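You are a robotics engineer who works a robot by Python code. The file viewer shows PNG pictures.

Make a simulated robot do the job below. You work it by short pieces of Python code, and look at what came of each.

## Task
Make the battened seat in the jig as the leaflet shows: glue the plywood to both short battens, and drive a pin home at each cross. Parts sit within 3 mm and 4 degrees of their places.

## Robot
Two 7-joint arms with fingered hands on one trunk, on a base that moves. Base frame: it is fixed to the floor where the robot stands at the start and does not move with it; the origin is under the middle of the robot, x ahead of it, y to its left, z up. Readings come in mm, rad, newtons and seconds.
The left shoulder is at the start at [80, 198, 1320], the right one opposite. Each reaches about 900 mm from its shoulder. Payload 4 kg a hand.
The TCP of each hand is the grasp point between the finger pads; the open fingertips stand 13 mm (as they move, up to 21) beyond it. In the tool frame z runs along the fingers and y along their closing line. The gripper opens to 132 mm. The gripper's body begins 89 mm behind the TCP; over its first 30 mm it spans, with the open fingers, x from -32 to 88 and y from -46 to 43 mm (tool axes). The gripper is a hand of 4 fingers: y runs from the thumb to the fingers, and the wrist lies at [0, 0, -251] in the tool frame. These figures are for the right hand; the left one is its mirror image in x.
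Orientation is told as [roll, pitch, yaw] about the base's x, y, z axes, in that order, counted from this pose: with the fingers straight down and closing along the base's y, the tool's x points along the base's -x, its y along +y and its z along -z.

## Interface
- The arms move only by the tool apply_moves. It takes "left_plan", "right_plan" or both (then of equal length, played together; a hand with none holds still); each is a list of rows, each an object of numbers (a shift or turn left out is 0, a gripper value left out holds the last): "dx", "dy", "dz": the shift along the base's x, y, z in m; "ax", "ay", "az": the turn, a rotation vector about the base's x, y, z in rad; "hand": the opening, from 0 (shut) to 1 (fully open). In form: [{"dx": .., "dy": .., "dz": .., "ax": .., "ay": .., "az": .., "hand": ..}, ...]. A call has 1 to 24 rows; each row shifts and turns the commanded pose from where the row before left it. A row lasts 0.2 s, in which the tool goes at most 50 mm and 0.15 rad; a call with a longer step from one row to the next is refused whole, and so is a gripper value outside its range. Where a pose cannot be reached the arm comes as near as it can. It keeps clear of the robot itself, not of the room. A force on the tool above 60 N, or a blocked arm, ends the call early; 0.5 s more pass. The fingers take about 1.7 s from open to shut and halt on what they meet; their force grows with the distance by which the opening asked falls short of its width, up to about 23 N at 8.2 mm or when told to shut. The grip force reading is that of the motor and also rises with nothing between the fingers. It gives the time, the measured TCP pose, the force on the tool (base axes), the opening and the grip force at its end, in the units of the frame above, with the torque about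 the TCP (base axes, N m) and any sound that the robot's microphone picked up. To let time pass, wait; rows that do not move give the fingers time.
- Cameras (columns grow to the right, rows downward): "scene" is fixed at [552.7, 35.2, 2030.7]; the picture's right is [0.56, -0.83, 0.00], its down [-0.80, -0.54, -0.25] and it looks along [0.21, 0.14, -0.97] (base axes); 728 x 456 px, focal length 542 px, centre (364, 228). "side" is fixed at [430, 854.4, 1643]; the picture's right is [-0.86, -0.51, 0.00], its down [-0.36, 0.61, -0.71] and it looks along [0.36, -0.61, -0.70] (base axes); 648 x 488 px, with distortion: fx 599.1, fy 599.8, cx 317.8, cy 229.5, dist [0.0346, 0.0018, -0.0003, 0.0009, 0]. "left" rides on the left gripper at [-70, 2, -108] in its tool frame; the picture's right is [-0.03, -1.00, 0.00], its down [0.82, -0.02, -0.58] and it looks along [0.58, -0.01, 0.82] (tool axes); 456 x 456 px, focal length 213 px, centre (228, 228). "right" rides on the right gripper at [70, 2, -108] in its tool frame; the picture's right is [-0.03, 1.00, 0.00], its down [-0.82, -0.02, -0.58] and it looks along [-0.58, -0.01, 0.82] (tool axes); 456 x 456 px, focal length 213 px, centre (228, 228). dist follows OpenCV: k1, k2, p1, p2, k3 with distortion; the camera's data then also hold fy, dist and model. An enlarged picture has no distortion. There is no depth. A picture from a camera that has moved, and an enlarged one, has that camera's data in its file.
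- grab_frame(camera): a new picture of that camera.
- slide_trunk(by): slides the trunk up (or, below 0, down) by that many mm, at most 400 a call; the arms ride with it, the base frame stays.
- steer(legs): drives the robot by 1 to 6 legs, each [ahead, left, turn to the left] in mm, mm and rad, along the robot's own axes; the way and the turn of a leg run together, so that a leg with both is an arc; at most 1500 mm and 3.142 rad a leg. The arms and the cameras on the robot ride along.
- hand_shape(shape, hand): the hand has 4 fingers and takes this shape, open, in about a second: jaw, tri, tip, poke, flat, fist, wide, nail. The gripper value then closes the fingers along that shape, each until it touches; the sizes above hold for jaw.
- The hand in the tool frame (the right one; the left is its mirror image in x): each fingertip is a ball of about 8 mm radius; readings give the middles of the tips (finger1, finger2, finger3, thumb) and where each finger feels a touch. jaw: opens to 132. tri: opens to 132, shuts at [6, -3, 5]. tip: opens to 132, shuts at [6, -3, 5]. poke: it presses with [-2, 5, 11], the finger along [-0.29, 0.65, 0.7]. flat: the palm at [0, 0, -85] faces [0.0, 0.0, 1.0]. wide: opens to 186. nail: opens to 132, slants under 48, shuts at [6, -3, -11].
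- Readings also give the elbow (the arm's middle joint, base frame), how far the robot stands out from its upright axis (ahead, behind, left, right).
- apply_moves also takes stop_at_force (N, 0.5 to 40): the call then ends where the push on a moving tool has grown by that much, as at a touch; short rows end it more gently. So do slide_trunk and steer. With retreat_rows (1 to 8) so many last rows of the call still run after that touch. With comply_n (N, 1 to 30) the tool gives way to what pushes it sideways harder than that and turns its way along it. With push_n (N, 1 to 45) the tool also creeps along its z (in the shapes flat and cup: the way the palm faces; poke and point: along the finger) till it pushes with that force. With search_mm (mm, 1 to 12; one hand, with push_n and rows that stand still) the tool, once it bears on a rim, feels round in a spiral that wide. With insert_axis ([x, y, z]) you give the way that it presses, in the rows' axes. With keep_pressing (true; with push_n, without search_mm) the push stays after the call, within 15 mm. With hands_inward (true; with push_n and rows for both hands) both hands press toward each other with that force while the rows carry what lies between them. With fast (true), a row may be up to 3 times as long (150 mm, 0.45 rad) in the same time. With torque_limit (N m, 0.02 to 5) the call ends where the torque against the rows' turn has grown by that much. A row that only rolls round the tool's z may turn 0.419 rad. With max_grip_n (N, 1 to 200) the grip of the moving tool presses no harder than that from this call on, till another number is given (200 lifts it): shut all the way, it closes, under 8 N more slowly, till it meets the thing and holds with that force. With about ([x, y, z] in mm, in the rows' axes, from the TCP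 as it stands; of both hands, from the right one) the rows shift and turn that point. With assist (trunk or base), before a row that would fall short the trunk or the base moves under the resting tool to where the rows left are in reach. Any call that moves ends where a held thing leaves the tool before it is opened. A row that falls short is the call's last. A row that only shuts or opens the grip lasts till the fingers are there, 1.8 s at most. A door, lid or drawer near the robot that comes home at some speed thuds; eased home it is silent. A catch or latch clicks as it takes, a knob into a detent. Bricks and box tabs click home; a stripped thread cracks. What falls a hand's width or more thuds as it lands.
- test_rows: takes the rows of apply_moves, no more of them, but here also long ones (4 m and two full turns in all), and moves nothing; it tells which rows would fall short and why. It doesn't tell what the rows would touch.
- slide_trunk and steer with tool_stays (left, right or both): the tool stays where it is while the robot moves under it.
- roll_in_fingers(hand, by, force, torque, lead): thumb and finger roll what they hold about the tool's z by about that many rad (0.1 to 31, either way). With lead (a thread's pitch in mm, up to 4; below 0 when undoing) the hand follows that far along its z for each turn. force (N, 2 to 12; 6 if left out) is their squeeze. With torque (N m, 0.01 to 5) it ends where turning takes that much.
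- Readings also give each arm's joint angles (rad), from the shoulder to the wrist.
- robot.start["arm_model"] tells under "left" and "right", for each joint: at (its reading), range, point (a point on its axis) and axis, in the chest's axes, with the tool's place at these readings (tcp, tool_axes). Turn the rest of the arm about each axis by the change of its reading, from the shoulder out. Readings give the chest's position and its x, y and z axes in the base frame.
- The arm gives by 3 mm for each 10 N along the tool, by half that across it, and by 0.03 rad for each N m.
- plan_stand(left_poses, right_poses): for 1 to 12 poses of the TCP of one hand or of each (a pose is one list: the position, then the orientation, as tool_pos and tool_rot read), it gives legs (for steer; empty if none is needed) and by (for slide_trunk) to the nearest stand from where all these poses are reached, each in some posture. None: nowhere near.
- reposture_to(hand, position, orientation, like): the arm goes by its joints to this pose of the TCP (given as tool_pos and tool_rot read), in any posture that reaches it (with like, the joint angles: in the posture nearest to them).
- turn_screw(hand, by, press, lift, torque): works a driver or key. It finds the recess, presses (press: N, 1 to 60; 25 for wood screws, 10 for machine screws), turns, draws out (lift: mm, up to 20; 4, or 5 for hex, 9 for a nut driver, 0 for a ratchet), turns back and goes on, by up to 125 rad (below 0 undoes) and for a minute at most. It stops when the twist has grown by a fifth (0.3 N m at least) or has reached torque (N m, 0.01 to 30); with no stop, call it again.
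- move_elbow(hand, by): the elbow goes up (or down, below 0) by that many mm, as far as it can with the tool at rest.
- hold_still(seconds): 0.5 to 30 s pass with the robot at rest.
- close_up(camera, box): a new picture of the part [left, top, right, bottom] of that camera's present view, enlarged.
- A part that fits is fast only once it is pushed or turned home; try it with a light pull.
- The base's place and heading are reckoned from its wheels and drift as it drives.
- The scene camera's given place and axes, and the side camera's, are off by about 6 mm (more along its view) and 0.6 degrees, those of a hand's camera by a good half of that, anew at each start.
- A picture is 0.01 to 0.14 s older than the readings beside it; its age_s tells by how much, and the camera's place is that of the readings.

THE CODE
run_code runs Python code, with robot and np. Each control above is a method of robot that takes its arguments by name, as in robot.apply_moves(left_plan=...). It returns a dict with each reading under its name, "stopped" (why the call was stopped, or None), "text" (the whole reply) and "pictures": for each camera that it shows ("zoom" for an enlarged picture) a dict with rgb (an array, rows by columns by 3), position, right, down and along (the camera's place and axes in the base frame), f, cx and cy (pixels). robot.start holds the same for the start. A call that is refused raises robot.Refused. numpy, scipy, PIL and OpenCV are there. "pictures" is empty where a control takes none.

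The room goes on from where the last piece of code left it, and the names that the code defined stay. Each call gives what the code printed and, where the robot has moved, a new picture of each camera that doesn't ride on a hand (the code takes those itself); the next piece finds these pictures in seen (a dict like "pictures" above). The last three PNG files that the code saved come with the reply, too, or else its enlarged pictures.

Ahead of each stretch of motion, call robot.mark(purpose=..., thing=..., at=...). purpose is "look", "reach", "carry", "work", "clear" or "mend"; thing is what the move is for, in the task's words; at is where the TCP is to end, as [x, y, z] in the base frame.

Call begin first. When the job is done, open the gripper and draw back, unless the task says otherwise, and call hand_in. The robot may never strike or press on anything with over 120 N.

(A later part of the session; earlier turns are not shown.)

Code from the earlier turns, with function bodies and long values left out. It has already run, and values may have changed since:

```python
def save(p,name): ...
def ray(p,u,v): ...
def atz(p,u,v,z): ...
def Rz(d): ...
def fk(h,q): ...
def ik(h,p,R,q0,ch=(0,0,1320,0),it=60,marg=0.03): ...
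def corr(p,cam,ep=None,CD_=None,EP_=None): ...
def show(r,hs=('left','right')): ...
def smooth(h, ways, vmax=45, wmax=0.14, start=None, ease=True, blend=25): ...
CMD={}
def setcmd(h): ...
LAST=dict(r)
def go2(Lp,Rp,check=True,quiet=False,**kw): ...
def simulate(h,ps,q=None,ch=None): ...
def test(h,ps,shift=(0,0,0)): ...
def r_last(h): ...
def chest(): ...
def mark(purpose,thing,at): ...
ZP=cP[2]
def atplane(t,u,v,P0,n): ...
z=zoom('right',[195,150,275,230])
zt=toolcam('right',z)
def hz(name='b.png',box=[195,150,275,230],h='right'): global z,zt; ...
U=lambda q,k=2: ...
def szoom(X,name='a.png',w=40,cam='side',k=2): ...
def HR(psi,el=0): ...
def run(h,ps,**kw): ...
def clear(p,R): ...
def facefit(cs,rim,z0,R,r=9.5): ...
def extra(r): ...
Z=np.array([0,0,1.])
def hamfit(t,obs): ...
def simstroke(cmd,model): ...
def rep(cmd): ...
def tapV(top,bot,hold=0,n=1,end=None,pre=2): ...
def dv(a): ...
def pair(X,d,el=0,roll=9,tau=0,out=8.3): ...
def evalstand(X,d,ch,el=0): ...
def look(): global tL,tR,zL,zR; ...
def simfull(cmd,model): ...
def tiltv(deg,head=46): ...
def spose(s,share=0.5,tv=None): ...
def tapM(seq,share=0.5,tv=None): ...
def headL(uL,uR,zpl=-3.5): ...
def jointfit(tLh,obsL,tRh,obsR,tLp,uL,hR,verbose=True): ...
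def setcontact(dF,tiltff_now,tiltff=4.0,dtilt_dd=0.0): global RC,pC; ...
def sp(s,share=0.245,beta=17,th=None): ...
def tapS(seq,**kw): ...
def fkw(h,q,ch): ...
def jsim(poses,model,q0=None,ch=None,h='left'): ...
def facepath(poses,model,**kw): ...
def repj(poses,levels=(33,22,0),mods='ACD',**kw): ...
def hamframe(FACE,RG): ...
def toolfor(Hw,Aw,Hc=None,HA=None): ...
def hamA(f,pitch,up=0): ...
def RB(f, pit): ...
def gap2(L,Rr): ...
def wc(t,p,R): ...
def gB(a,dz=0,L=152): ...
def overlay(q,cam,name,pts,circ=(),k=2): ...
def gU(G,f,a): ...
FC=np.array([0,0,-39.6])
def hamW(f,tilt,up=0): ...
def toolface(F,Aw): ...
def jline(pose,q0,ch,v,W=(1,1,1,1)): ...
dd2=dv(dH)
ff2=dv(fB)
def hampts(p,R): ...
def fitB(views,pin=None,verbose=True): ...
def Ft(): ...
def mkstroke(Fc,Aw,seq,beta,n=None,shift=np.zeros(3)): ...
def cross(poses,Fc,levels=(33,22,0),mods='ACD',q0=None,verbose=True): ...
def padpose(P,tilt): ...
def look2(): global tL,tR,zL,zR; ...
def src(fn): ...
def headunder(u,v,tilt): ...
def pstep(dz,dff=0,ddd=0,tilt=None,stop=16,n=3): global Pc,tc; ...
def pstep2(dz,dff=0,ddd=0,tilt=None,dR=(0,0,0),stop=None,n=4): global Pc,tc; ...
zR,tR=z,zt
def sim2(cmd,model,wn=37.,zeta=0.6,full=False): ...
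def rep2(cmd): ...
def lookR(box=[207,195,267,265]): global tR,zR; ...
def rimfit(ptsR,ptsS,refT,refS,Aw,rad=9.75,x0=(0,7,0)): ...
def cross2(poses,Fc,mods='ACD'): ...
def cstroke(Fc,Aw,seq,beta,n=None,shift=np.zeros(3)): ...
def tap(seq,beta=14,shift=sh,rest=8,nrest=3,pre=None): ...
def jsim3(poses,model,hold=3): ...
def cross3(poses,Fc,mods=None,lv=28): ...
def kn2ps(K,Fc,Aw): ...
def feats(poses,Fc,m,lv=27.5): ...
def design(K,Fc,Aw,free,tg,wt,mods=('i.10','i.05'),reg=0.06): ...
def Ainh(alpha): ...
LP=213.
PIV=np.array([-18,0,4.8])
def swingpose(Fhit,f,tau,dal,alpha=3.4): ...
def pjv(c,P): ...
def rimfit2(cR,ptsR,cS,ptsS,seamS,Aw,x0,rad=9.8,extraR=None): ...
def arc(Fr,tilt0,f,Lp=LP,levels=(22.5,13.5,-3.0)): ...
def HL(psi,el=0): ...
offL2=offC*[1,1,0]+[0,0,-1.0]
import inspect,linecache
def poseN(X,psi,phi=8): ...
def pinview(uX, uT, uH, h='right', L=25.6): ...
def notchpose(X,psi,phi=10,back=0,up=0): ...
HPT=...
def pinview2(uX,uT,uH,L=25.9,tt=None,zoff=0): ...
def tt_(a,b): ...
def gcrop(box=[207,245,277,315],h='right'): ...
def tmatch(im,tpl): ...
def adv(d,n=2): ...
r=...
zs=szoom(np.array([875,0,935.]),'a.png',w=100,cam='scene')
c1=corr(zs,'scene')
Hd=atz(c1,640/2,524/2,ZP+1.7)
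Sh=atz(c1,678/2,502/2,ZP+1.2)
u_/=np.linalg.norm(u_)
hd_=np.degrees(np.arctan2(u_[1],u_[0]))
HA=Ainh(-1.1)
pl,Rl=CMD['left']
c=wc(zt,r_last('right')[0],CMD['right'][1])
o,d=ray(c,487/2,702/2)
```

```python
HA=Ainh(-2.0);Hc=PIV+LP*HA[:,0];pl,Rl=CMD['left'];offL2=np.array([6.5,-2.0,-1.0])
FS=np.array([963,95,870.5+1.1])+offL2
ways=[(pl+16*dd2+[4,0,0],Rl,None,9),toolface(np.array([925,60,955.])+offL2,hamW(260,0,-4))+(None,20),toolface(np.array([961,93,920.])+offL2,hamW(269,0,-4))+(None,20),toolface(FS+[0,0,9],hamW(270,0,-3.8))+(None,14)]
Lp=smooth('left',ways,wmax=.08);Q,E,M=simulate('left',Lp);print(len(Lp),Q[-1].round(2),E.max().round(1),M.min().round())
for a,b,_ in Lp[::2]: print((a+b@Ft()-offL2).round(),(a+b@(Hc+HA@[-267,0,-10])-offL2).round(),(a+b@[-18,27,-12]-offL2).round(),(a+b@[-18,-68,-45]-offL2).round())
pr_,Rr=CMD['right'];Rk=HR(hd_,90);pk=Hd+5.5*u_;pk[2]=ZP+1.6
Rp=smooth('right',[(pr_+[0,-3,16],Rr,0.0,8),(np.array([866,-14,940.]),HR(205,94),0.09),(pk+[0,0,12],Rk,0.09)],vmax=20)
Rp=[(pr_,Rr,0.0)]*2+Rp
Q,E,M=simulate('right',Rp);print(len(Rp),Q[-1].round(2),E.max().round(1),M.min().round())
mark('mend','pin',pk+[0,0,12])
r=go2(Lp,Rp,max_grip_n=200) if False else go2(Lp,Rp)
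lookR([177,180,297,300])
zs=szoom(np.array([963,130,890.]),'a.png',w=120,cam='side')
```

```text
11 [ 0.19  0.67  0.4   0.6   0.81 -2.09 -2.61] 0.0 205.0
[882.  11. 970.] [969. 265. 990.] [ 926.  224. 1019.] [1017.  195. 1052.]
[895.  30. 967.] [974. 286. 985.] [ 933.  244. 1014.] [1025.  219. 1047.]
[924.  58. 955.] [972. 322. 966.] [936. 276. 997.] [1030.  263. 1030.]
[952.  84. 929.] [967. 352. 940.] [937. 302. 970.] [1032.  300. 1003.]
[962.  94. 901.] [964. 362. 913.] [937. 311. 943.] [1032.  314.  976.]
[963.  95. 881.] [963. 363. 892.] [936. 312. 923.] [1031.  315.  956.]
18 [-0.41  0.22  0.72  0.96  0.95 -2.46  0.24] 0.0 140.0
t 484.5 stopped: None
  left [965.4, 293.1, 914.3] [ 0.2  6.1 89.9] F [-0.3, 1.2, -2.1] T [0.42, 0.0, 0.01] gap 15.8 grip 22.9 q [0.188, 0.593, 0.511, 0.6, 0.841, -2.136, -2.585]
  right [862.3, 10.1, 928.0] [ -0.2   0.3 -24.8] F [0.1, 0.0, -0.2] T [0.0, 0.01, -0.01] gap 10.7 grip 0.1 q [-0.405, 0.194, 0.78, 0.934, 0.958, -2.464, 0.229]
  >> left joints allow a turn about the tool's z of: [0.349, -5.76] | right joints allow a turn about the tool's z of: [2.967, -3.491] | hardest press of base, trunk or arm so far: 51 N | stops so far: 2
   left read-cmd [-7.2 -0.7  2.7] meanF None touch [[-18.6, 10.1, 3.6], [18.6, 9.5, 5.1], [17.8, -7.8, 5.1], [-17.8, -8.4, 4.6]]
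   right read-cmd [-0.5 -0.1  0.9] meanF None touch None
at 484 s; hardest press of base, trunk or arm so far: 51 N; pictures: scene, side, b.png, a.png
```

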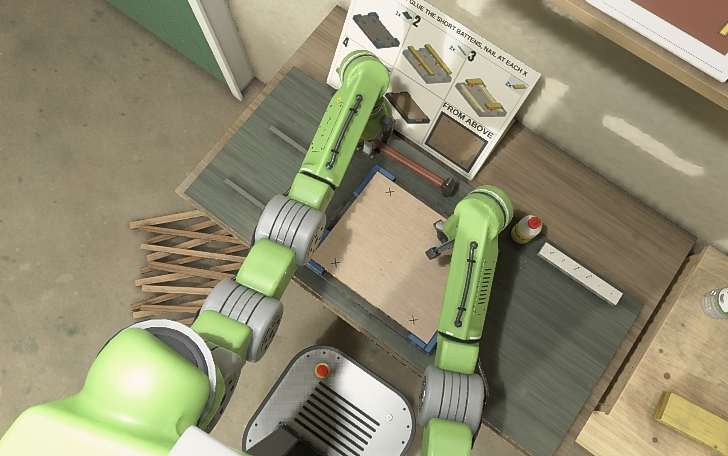

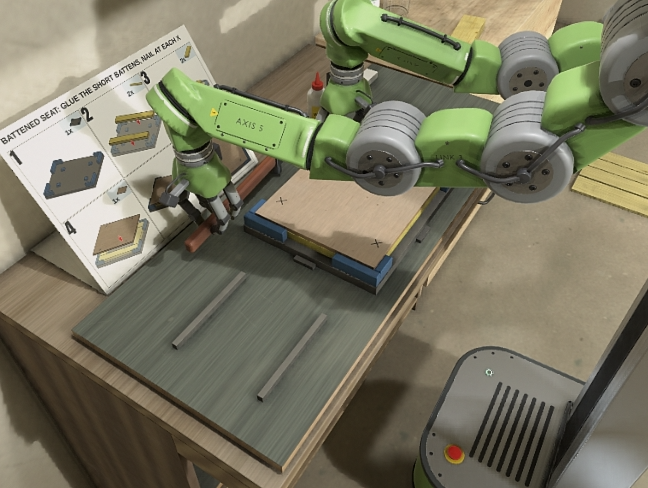

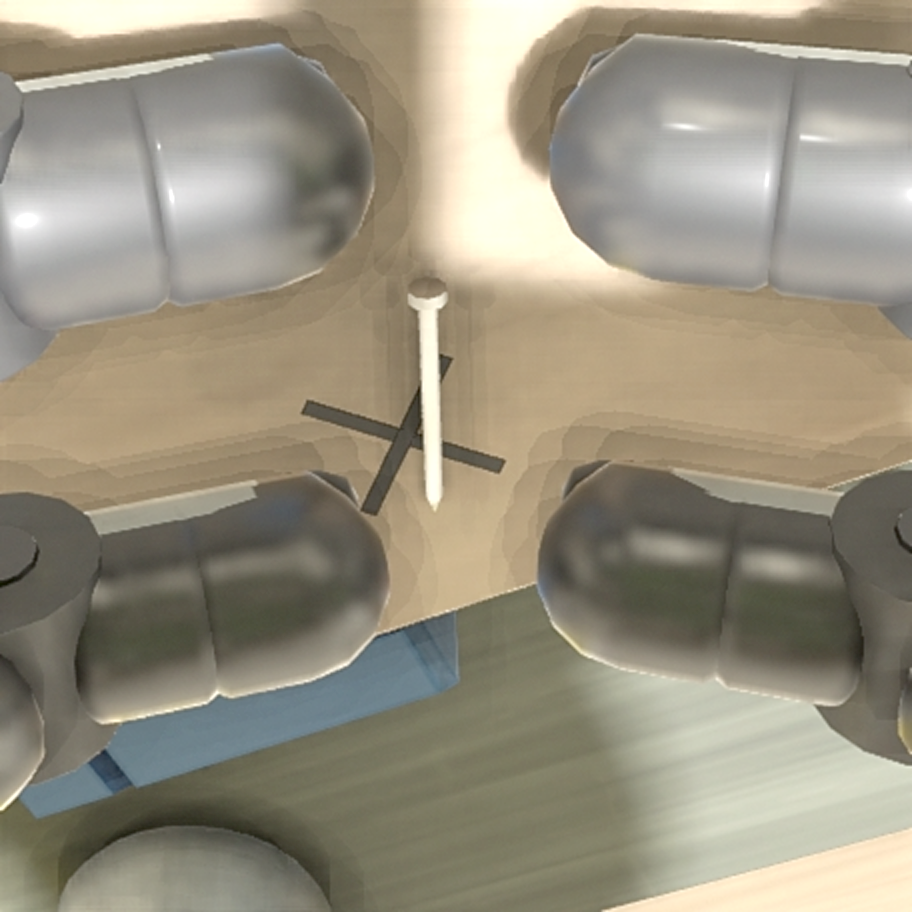

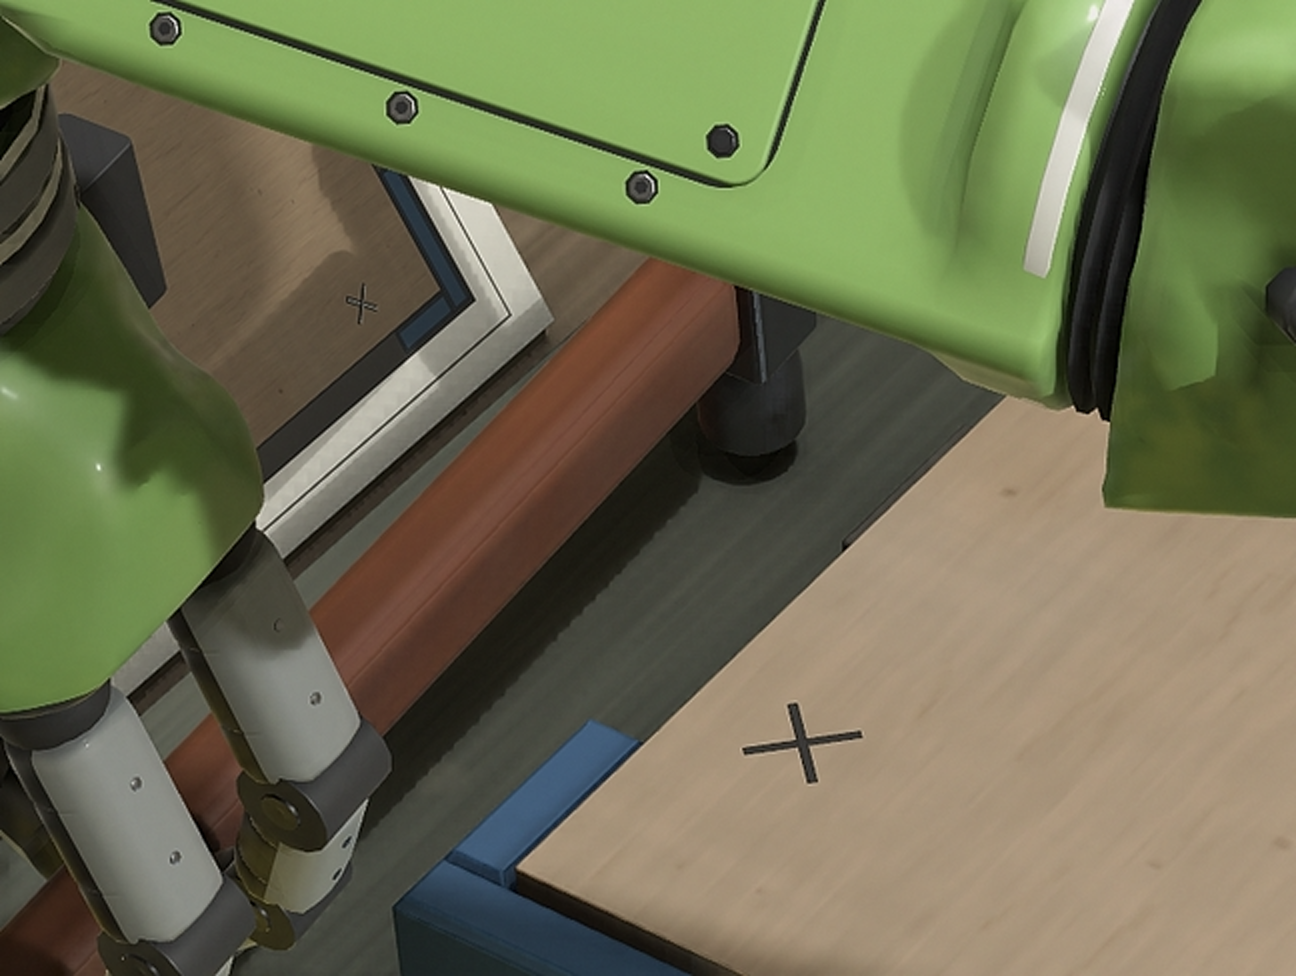

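```python
pr_,Rr=CMD['right'];prr=r_last('right')[0];c=wc(tR,prr,Rr)
Hn=Rr.T@(atz(c,427/2,296/2,ZP+1.7)-prr);Tn=Rr.T@(atz(c,434/2,511/2,ZP+0.3)-prr);print(Hn.round(1),Tn.round(1),np.linalg.norm(Hn-Tn))
mid=Hn+(Tn-Hn)*11.8/np.linalg.norm(Tn-Hn);dl_=np.array([mid[0]+18,mid[1]-0.6,0]);print('shift tool',dl_.round(2))
tr=pr_+Rr@dl_;tr[2]=pr_[2]-(prr[2]-(ZP-0.5))+1.0
# hammer down
Aw=hamW(270,0,-6.4);Pv=FS-Aw@(np.array([LP,0,0])+FC);Rn=Aw@Ainh(1.5).T;pl,Rl=CMD['left'];tl=Pv-Rn@PIV+[0,0,0.5]
print(pl.round(1),tl.round(1))
Lp=smooth('left',[(tl,Rn,0.0)],vmax=6);Rp=smooth('right',[(tr+[0,0,5],Rr,0.09),(tr,Rr,0.09,3)],vmax=6)
mark('mend','pin',tr)
r=go2(Lp+[Lp[-1]]*2,Rp+[Rp[-1]]*2,check=False)
lookR([197,200,277,280])
zs=szoom(np.array([963,330,885.]),'a.png',w=70,cam='side')
```

```text
[-7.  -1.6 12.8] [-32.6  -1.4  14.2] 25.62980639601157
shift tool [-0.8  -2.08  0.  ]
[969.5 290.7 911.6] [969.5 291.6 893. ]
t 485.9 stopped: None
  left [966.7, 293.5, 895.3] [ 0.2  6.  89.9] F [0.0, 0.5, 0.6] T [-0.09, -0.02, 0.0] gap 16.0 grip 23.1 q [0.188, 0.614, 0.452, 0.593, 0.801, -2.07, -2.627]
  right [860.8, 8.0, 914.3] [ -0.2   0.3 -24.8] F [-0.1, 0.9, 0.8] T [0.02, -0.01, 0.0] gap 10.7 grip 0.1 q [-0.401, 0.194, 0.742, 0.949, 0.922, -2.414, 0.188]
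  >> left joints allow a turn about the tool's z of: [0.349, -5.76] | right joints allow a turn about the tool's z of: [2.967, -3.316] | hardest press of base, trunk or arm so far: 51 N | stops so far: 2
   left read-cmd [-5.9 -1.1  2.3] meanF [0.36, 0.86, 0.28] touch [[-18.5, 10.1, 4.0], [18.1, 10.1, 5.7], [18.2, -7.7, 4.9], [-17.1, -8.8, 3.8]]
   right read-cmd [-1.8  0.   1.2] meanF [-0.15, 0.18, -0.42] touch None
at 486 s; hardest press of base, trunk or arm so far: 51 N; pictures: scene, side, b.png, a.png
```

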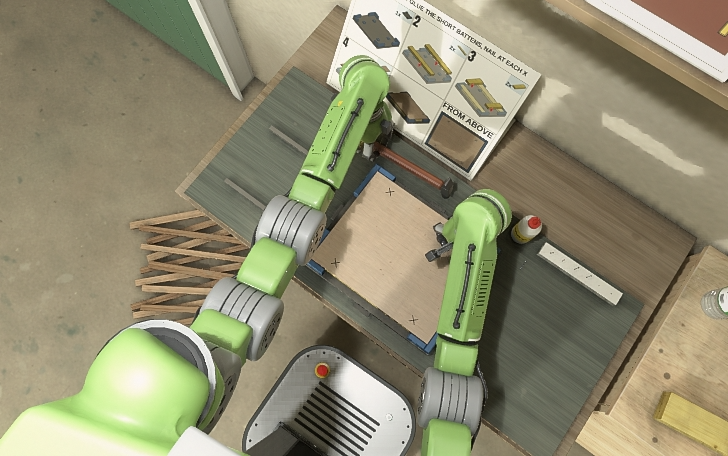

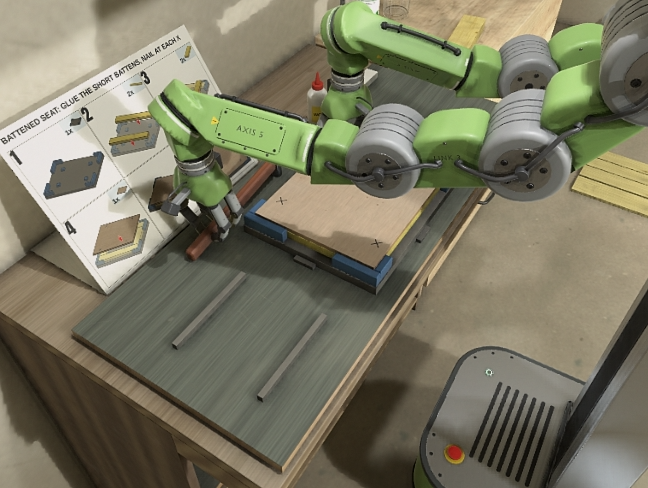

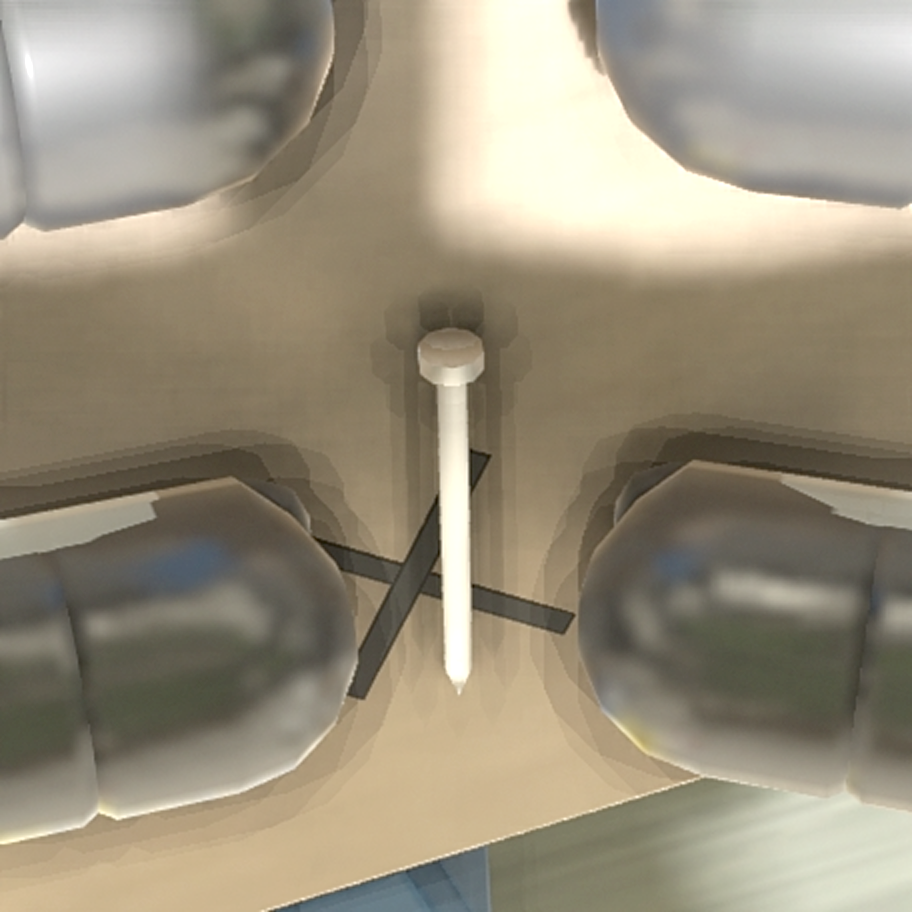

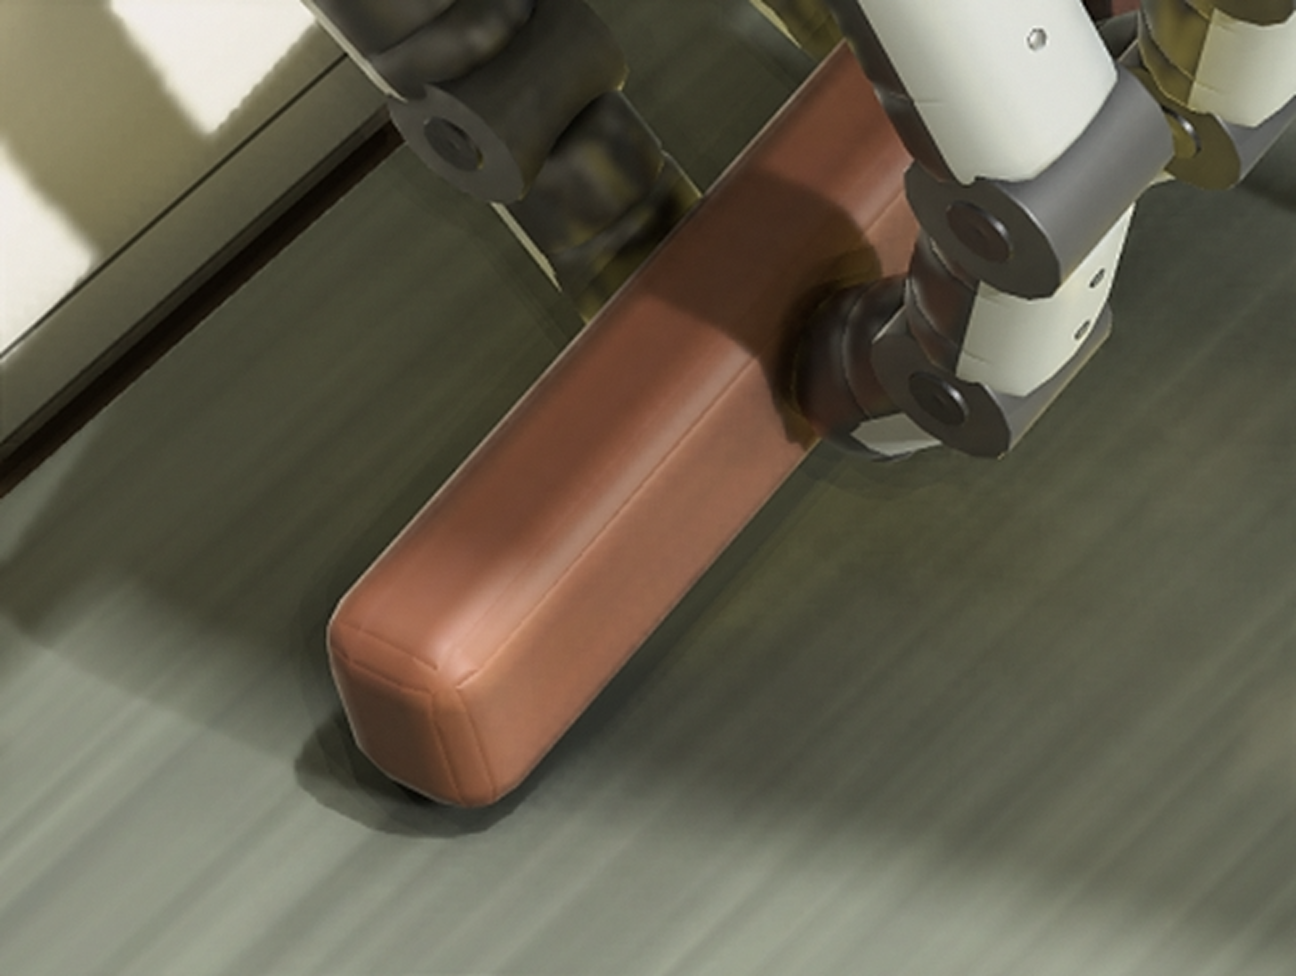

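```python
mark('mend','pin',CMD['right'][0]-[0,0,3])
r=robot.apply_moves(right_plan=[{},{},{}],push_n=3);show(r,('right',))
r=robot.apply_moves(right_plan=[{'hand':0.0},{},{}],push_n=3,max_grip_n=5);show(r,('right',));print(r['right_fingertips'],r.get('right_touch'))
setcmd('right')
lookR([207,210,277,280])
```

```text
t 486.7 stopped: None
  right [861.5, 7.6, 910.4] [ -0.2   0.2 -24.8] F [-0.1, -0.6, 1.9] T [0.01, -0.02, 0.0] gap 11.0 grip 0.0 q [-0.4, 0.195, 0.731, 0.951, 0.913, -2.403, 0.18]
  >> right joints allow a turn about the tool's z of: [2.967, -3.316] | hardest press of base, trunk or arm so far: 51 N | stops so far: 2
t 487.9 stopped: None
  right [861.0, 7.9, 910.3] [ -0.2   0.3 -24.8] F [-0.3, -0.7, 1.6] T [-0.02, -0.03, -0.06] gap 0.0 grip 5.0 q [-0.401, 0.192, 0.735, 0.951, 0.915, -2.403, 0.182]
  >> right joints allow a turn about the tool's z of: [2.967, -3.316] | hardest press of base, trunk or arm so far: 51 N | stops so far: 2
[[17.5, 5.5, -10.7], [-18.5, 6.0, -11.0], [-18.1, -5.6, -10.9], [17.9, -5.7, -11.2]] [None, [-18.5, 1.5, -4.0], [-19.0, -1.1, -4.0], None]
at 488 s; hardest press of base, trunk or arm so far: 51 N; pictures: scene, side, b.png
```

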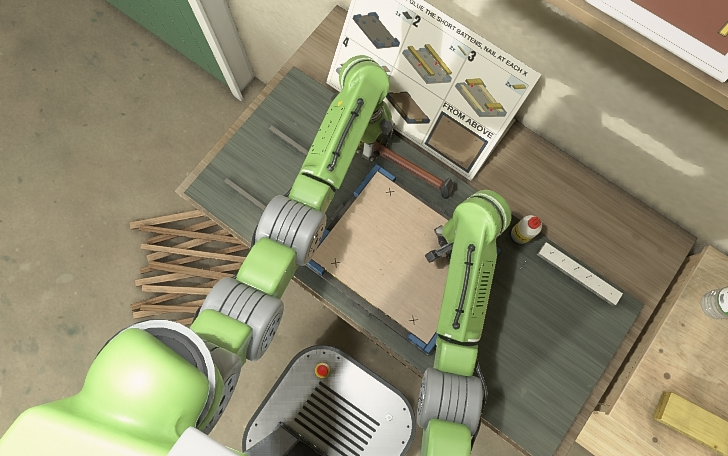

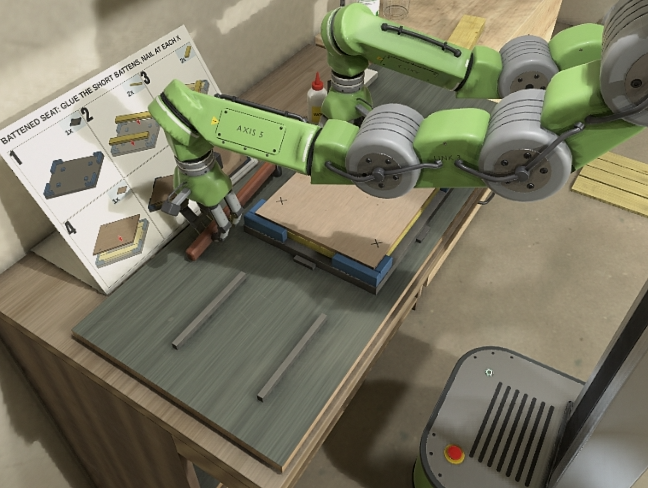

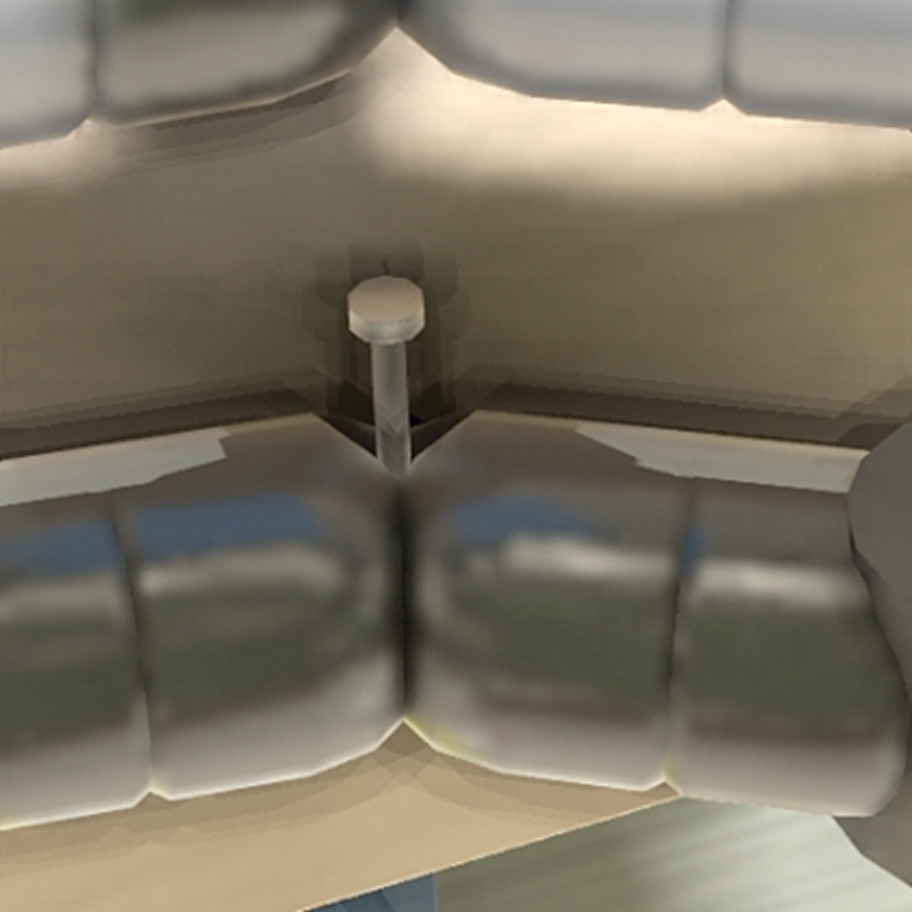

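```python
Hn=atplane(tR,386/2,301/2,[0,0,-4.0],np.array([0,0,1.]));print('head top centre in tool',Hn.round(2))
PT=np.array([Hn[0]-26.2,0.3,-3.8])
XF=np.array([879.2,-5.0,ZP]);ch=chest()
def jways(h,q0,q1,pos,hand=None):
    n=len(pos);return [(np.array(p,float),fkw(h,q0+(q1-q0)*(i+1)/n,ch)[1],hand) for i,p in enumerate(pos)]
# right
Rb=HR(76,0);pb=XF+[0,0,7]-Rb@PT;q0=np.array(LAST['right_joint angles']);q1,e1,_=ik('right',pb,Rb,[0.143,0.009,0.667,0.593,2.157,-1.77,0.236],ch)
pr_,Rr=CMD['right']
wR=[(pr_+[0,0,14],Rr,0.0,7)]+jways('right',q0,q1,[(864,4,938),(868,1,947),(872,-1,953),(876,-2,955),pb],0.0);wR[-1]=(pb,Rb,0.0)
Rp=smooth('right',wR,vmax=25);Q,E,M=simulate('right',Rp);print('R',len(Rp),Q[-1].round(2),E.max().round(2),M.min().round())
print([ (p+HPT[:-4]@R.T)[:,2].min().round() for p,R,_ in Rp])
# left
PF=np.array([18,-12,-12.1])
def presspose(X,psi=276,el=8): R=HL(psi,el);return (np.array(X)+[0,0,7.5]-R@PF,R)
pf,Rf=presspose(XF+[0,0,26.2]);print(pf)
ph=pf-45*dv(276)+[0,0,12]
pl,Rl=CMD['left'];pu=pl+[-12,0,70];q0=ik('left',pu,Rl,LAST['left_joint angles'],ch)[0]
for psi in(268,276,284):
    p_,R_=presspose(XF+[0,0,26.2],psi);print(psi,*[np.round(v,2) for v in ik('left',p_,R_,[0.143,0.009,0.667,0.593,2.157,-1.77,0.236],ch)])
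q1=ik('left',ph,Rf,[0.143,0.009,0.667,0.593,2.157,-1.77,0.236],ch)[0]
pos=[pu+(ph-pu)*u+np.array([-40,0,35])*np.sin(np.pi*u) for u in np.linspace(0,1,9)[1:]]
wL=jways('left',q0,q1,pos,0.0);wL[-1]=(ph,Rf,0.0)
Lp=smooth('left',wL,start=(pu,Rl),vmax=35);Q,E,M=simulate('left',Lp,q=q0);print('L',len(Lp),Q[-1].round(2),E.max().round(2),M.min().round())
HPL=HPT*[-1,1,1]
for (p,R,_),q in list(zip(Lp,Q))[::2]:
    W=p+HPL@R.T;print(p.round(),'xmax',W[:,0].max().round(),'low',W[:,2].min().round(),'wrist',(p-251*R[:,2]).round(),q.round(2))
```

```text
head top centre in tool [-6.21  0.16 -4.  ]
R 18 [ 0.14 -0.03  0.7   0.64  2.14 -1.76  0.28] 0.01 111.0
[np.float64(925.0), np.float64(932.0), np.float64(937.0), np.float64(940.0), np.float64(943.0), np.float64(943.0), np.float64(942.0), np.float64(942.0), np.float64(941.0), np.float64(941.0), np.float64(940.0), np.float64(939.0), np.float64(938.0), np.float64(937.0), np.float64(936.0), np.float64(935.0), np.float64(930.0), np.float64(927.0)]
[892.64860416 -18.15365462 963.34163941]
268 [ 0.04  0.33  0.58  0.41  2.06 -1.97  0.39] 0.01 0.0
276 [ 0.04  0.12  0.71  0.55  2.01 -1.8   0.39] 0.0 0.0
284 [ 0.04 -0.05  0.8   0.67  1.94 -1.62  0.36] 0.0 0.0
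L 26 [ 0.14  0.1   1.08  0.05  2.04 -1.9   0.27] 0.03 120.0
[953. 286. 966.] xmax 997.0 low 974.0 wrist [ 954.  315. 1215.] [ 0.19  0.53  0.7   0.59  0.98 -2.33 -2.39]
[937. 263. 976.] xmax 982.0 low 983.0 wrist [ 937.  321. 1220.] [ 0.2   0.42  0.87  0.53  1.13 -2.38 -2.08]
[922. 240. 985.] xmax 971.0 low 989.0 wrist [ 923.  326. 1221.] [ 0.22  0.33  1.03  0.45  1.26 -2.39 -1.81]
[908. 218. 993.] xmax 958.0 low 993.0 wrist [ 909.  330. 1217.] [ 0.23  0.25  1.16  0.36  1.37 -2.38 -1.55]
[896. 196. 999.] xmax 945.0 low 995.0 wrist [ 897.  333. 1209.] [ 0.24  0.18  1.27  0.28  1.45 -2.35 -1.32]
[ 888.  175. 1002.] xmax 932.0 low 996.0 wrist [ 890.  334. 1196.] [ 0.25  0.14  1.35  0.19  1.53 -2.3  -1.11]
[ 882.  153. 1004.] xmax 917.0 low 997.0 wrist [ 881.  333. 1180.] [ 0.25  0.1   1.4   0.11  1.59 -2.24 -0.91]
[ 878.  132. 1003.] xmax 919.0 low 990.0 wrist [ 876.  330. 1159.] [ 0.25  0.08  1.42  0.04  1.65 -2.18 -0.72]
[ 877.  112. 1000.] xmax 921.0 low 983.0 wrist [ 874.  324. 1134.] [ 0.24  0.06  1.39  0.04  1.73 -2.14 -0.51]
[877.  91. 997.] xmax 919.0 low 976.0 wrist [ 870.  316. 1108.] [ 0.23  0.05  1.35  0.04  1.8  -2.09 -0.31]
[880.  71. 991.] xmax 923.0 low 969.0 wrist [ 869.  306. 1078.] [ 0.21  0.06  1.27  0.04  1.87 -2.04 -0.12]
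[883.  51. 984.] xmax 925.0 low 964.0 wrist [ 866.  293. 1048.] [ 0.18  0.07  1.19  0.04  1.94 -1.98  0.06]
[887.  32. 977.] xmax 925.0 low 960.0 wrist [ 864.  278. 1018.] [ 0.15  0.1   1.1   0.04  2.02 -1.92  0.23]
at 488 s; hardest press of base, trunk or arm so far: 51 N; pictures: none, as the robot has not moved
```

```python
for dzc in(-60,-100,-140):
    c2=(ch[0],ch[1],ch[2]+dzc,ch[3])
    pl,Rl=CMD['left'];q0=np.array(LAST['left_joint angles'])
    for u in np.linspace(0,1,6)[1:]: q0=ik('left',pl+(pu-pl)*u,Rl,q0,ch)[0]
    for u in np.linspace(0,1,6)[1:]: q0=ik('left',pu,Rl,q0,(ch[0],ch[1],ch[2]+dzc*u,ch[3]))[0]
    Q,E,M=simulate('left',Lp+[(pf,Rf),(pf-[0,0,15],Rf),(pf-[0,0,32],Rf)],q=q0,ch=c2);print(dzc,'L',q0.round(2),Q[-1].round(2),E.max().round(2),M.min().round(),'elbow',(Rz(c2[3])@fk('left',Q[-1])[2][3]+c2[:3]).round())
    q0=np.array(LAST['right_joint angles'])
    for u in np.linspace(0,1,6)[1:]: q0=ik('right',pr_+[0,0,14],Rr,q0,(ch[0],ch[1],ch[2]+dzc*u,ch[3]))[0]
    Q,E,M=simulate('right',Rp,q=q0,ch=c2);print('    R',q0.round(2),Q[-1].round(2),E.max().round(2),M.min().round(),'elbow',(Rz(c2[3])@fk('right',Q[-1])[2][3]+c2[:3]).round())
```

```text
-60 L [ 0.18  0.57  0.82  0.51  1.05 -2.47 -2.34] [ 0.04  0.07  1.14  0.05  2.01 -1.79  0.26] 0.01 113.0 elbow [ 586.  215. 1091.]
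    R [-0.4   0.17  0.99  0.83  1.11 -2.66  0.38] [ 0.14 -0.18  0.99  0.63  2.13 -1.76  0.41] 0.01 85.0 elbow [ 524. -205. 1028.]
-100 L [ 0.18  0.61  0.91  0.42  1.13 -2.57 -2.26] [ 0.04 -0.    1.3   0.06  2.01 -1.8   0.36] 0.03 107.0 elbow [ 576.  214. 1066.]
    R [-0.4   0.18  1.15  0.7   1.22 -2.78  0.49] [ 0.14 -0.27  1.2   0.57  2.12 -1.76  0.48] 0.01 72.0 elbow [ 520. -205. 1010.]
-140 L [ 0.18  0.67  0.99  0.31  1.2  -2.66 -2.19] [ 0.04 -0.05  1.43  0.06  2.01 -1.82  0.45] 0.03 104.0 elbow [ 569.  214. 1040.]
    R [-0.4   0.2   1.33  0.52  1.27 -2.83  0.54] [ 0.14 -0.34  1.45  0.41  2.12 -1.76  0.5 ] 0.01 60.0 elbow [ 519. -205. 1003.]
at 488 s; hardest press of base, trunk or arm so far: 51 N; pictures: none, as the robot has not moved
```

```python
pl,Rl=CMD['left']
L0_=[(pl,Rl,0.2),(pl,Rl,0.28),(pl+[0,0,3],Rl,0.28),(pl+[0,0,18],Rl,0.28),(pl+[-3,0,42],Rl,0.28),(pl+[-9,0,62],Rl,0.28),(pu,Rl,0.28)]
mark('carry','pin',Rp[-1][0])
r=go2(L0_,Rp,max_grip_n=11);print(r['right_fingertips'])
r=robot.hand_shape(shape='nail',hand='left');show(r,('left',))
lookR([207,200,267,275])
print(test('left',Lp[::-1][::2][::-1]+[(pf,Rf),(pf-[0,0,35],Rf)])['text'])
zs=szoom(XF+[0,0,15],'a.png',w=45,cam='side')
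```

```text
t 492.0 stopped: None
  left [954.8, 292.0, 963.3] [ 0.   5.  89.9] F [0.3, 0.8, 0.3] T [0.01, -0.01, 0.02] gap 38.0 grip 0.1 q [0.185, 0.499, 0.724, 0.607, 0.956, -2.339, -2.443]
  right [882.5, -0.0, 952.6] [-112.2   89.6  143.4] F [0.0, 0.5, -0.4] T [0.0, 0.0, 0.0] gap 0.0 grip 5.4 q [0.143, -0.042, 0.733, 0.611, 2.15, -1.763, 0.279]
  >> left joints allow a turn about the tool's z of: [0.698, -5.585] | right joints allow a turn about the tool's z of: [2.793, -3.316] | hardest press of base, trunk or arm so far: 51 N | stops so far: 2
   left read-cmd [-5.8 -2.7  0.3] meanF None touch None
   right read-cmd [ 0.  -2.  -0.3] meanF None touch None
[[17.5, 5.5, -10.7], [-17.9, 4.6, -11.3], [-18.1, -5.6, -10.9], [17.9, -5.7, -11.2]]
t 492.9 stopped: None
  left [954.8, 292.0, 963.2] [ 0.   5.  89.9] F [0.2, 0.2, 0.3] T [-0.02, 0.0, -0.01] gap 123.5 grip 0.1 q [0.185, 0.499, 0.726, 0.607, 0.956, -2.339, -2.443]
  >> hardest press of base, trunk or arm so far: 51 N | stops so far: 2
every row is in reach
left fingertips at the last pose, as now bent (base frame): [[964.0, -18.0, 947.0], [964.0, -13.0, 911.0], [817.0, -28.0, 911.0], [817.0, -32.0, 947.0]]
at 493 s; hardest press of base, trunk or arm so far: 51 N; pictures: scene, side, b.png, a.png
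```

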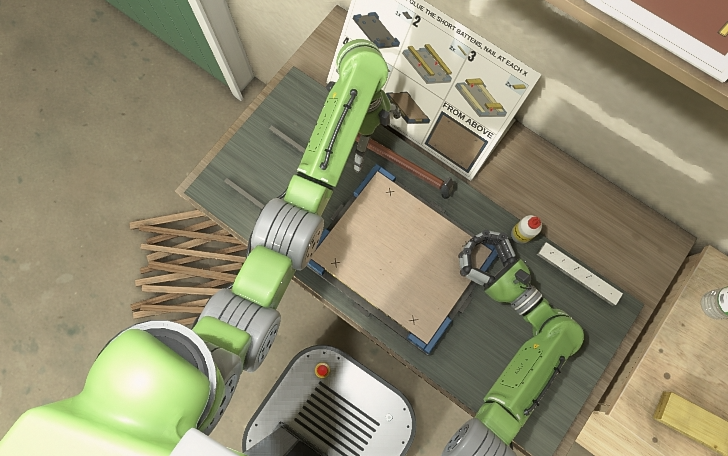

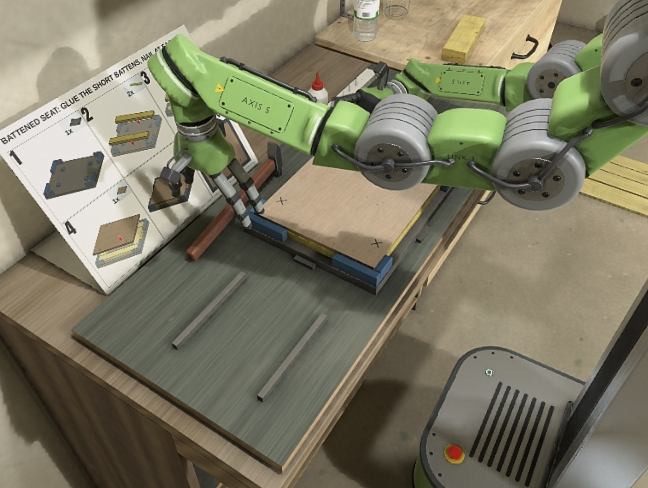

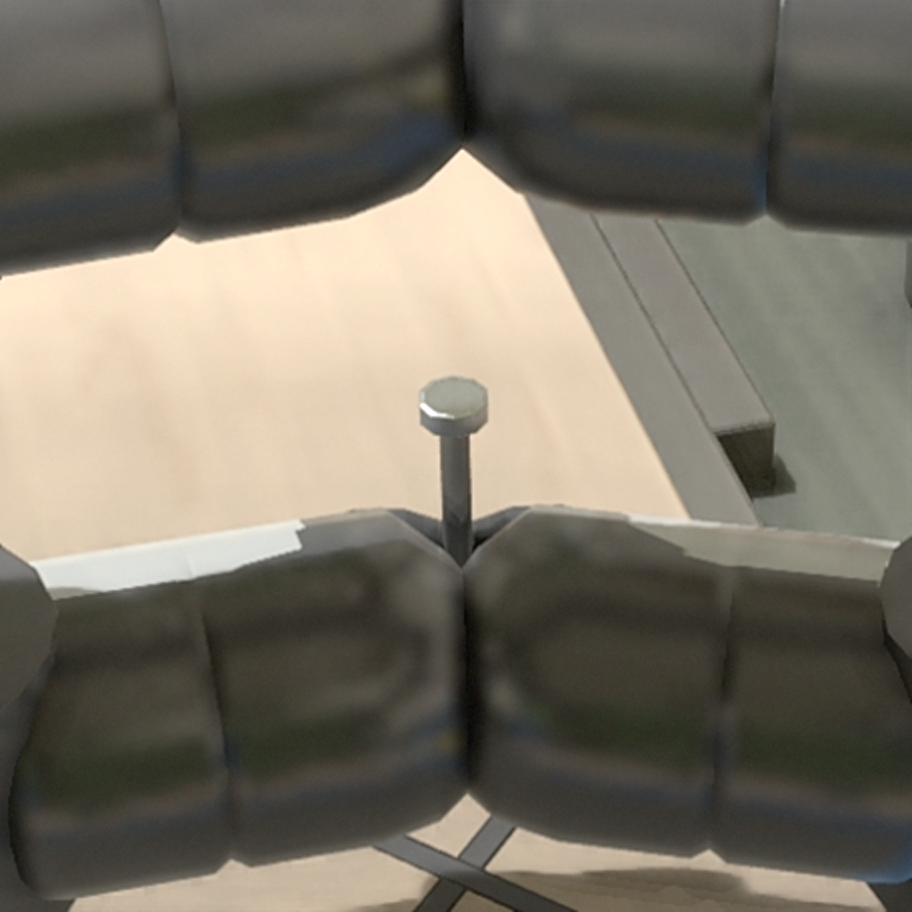

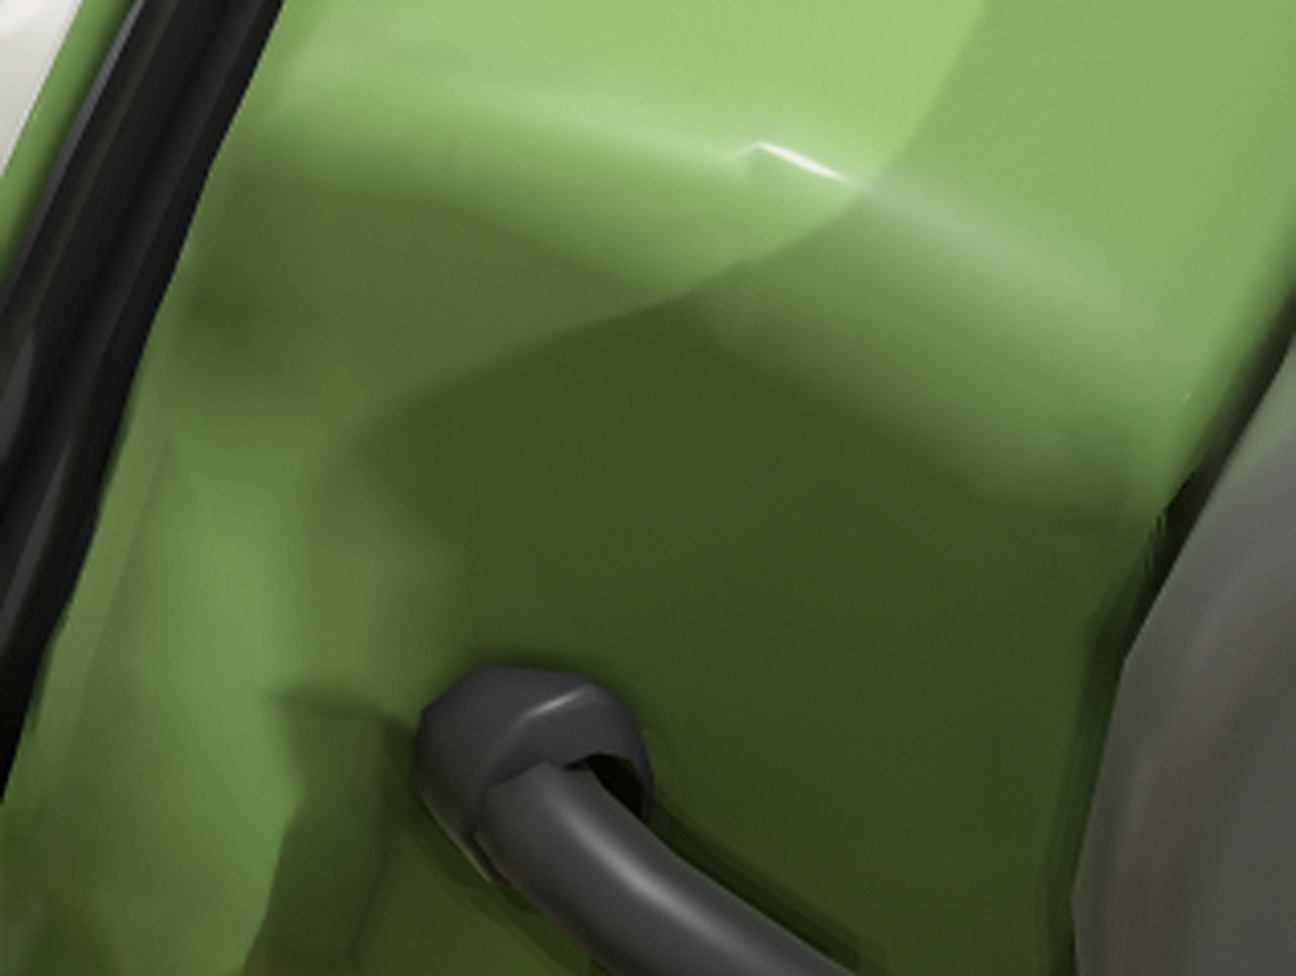

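```python
pr_,Rr=CMD['right'];prr=r_last('right')[0];c=wc(tR,prr,Rr)
Hn=atplane(tR,453/2,398/2,[0,0,-4.0],np.array([0,0,1.]));X_=atz(c,468/2,876/2,ZP)
PT=np.array([Hn[0]-26.2,0.5,-4.0]);tipw=prr+Rr@PT;B=np.array([ff2,dd2,Z]);print(Hn.round(2),X_.round(1),(B@(X_-tipw)).round(2))
dl_=X_-tipw;dl_[2]+=2.0
tr=pr_+dl_
Rp=[(pr_+dl_*min(1,(i+1)/4),Rr,0.0) for i in range(len(Lp))]
mark('reach','pin',Lp[-1][0])
r=go2(Lp,Rp);print(r['left_fingertips'])
lookR([197,180,277,290])
hz('a.png',[168,150,288,270],'left');zL,tL=z,zt;save(np.clip((U(z)/255.)**0.7*255*1.15,0,255).astype(np.uint8),'a.png')
zs=szoom(XF+[0,0,25],'c.png',w=60,cam='scene')
```

```text
[-5.95  0.23 -4.  ] [879.7  -7.5 913.5] [ 0.26 -0.2  -6.95]
t 499.9 stopped: None
  left [885.1, 27.6, 977.0] [ -2.  -82.  -82.3] F [0.8, 0.6, 1.0] T [0.0, -0.02, 0.0] gap 0.1 grip 11.1 q [0.145, 0.063, 1.152, 0.021, 2.039, -1.913, 0.281]
  right [882.9, 0.1, 946.8] [-113.    89.6  142.6] F [0.1, -0.1, 0.3] T [-0.03, 0.0, 0.02] gap 0.0 grip 4.9 q [0.143, -0.038, 0.761, 0.555, 2.152, -1.765, 0.255]
  >> left joints allow a turn about the tool's z of: [3.665, -2.618] | right joints allow a turn about the tool's z of: [2.793, -3.316] | hardest press of base, trunk or arm so far: 51 N | stops so far: 2
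   left read-cmd [-5.6 -2.2  1.7] meanF None touch None
   right read-cmd [ 0.2 -1.6 -1.2] meanF None touch None
[[-17.7, 3.2, -11.3], [18.8, 7.0, -10.7], [17.9, -3.7, -11.7], [-17.8, -7.7, -11.4]]
at 500 s; hardest press of base, trunk or arm so far: 51 N; pictures: scene, side, b.png, a.png, c.png
```

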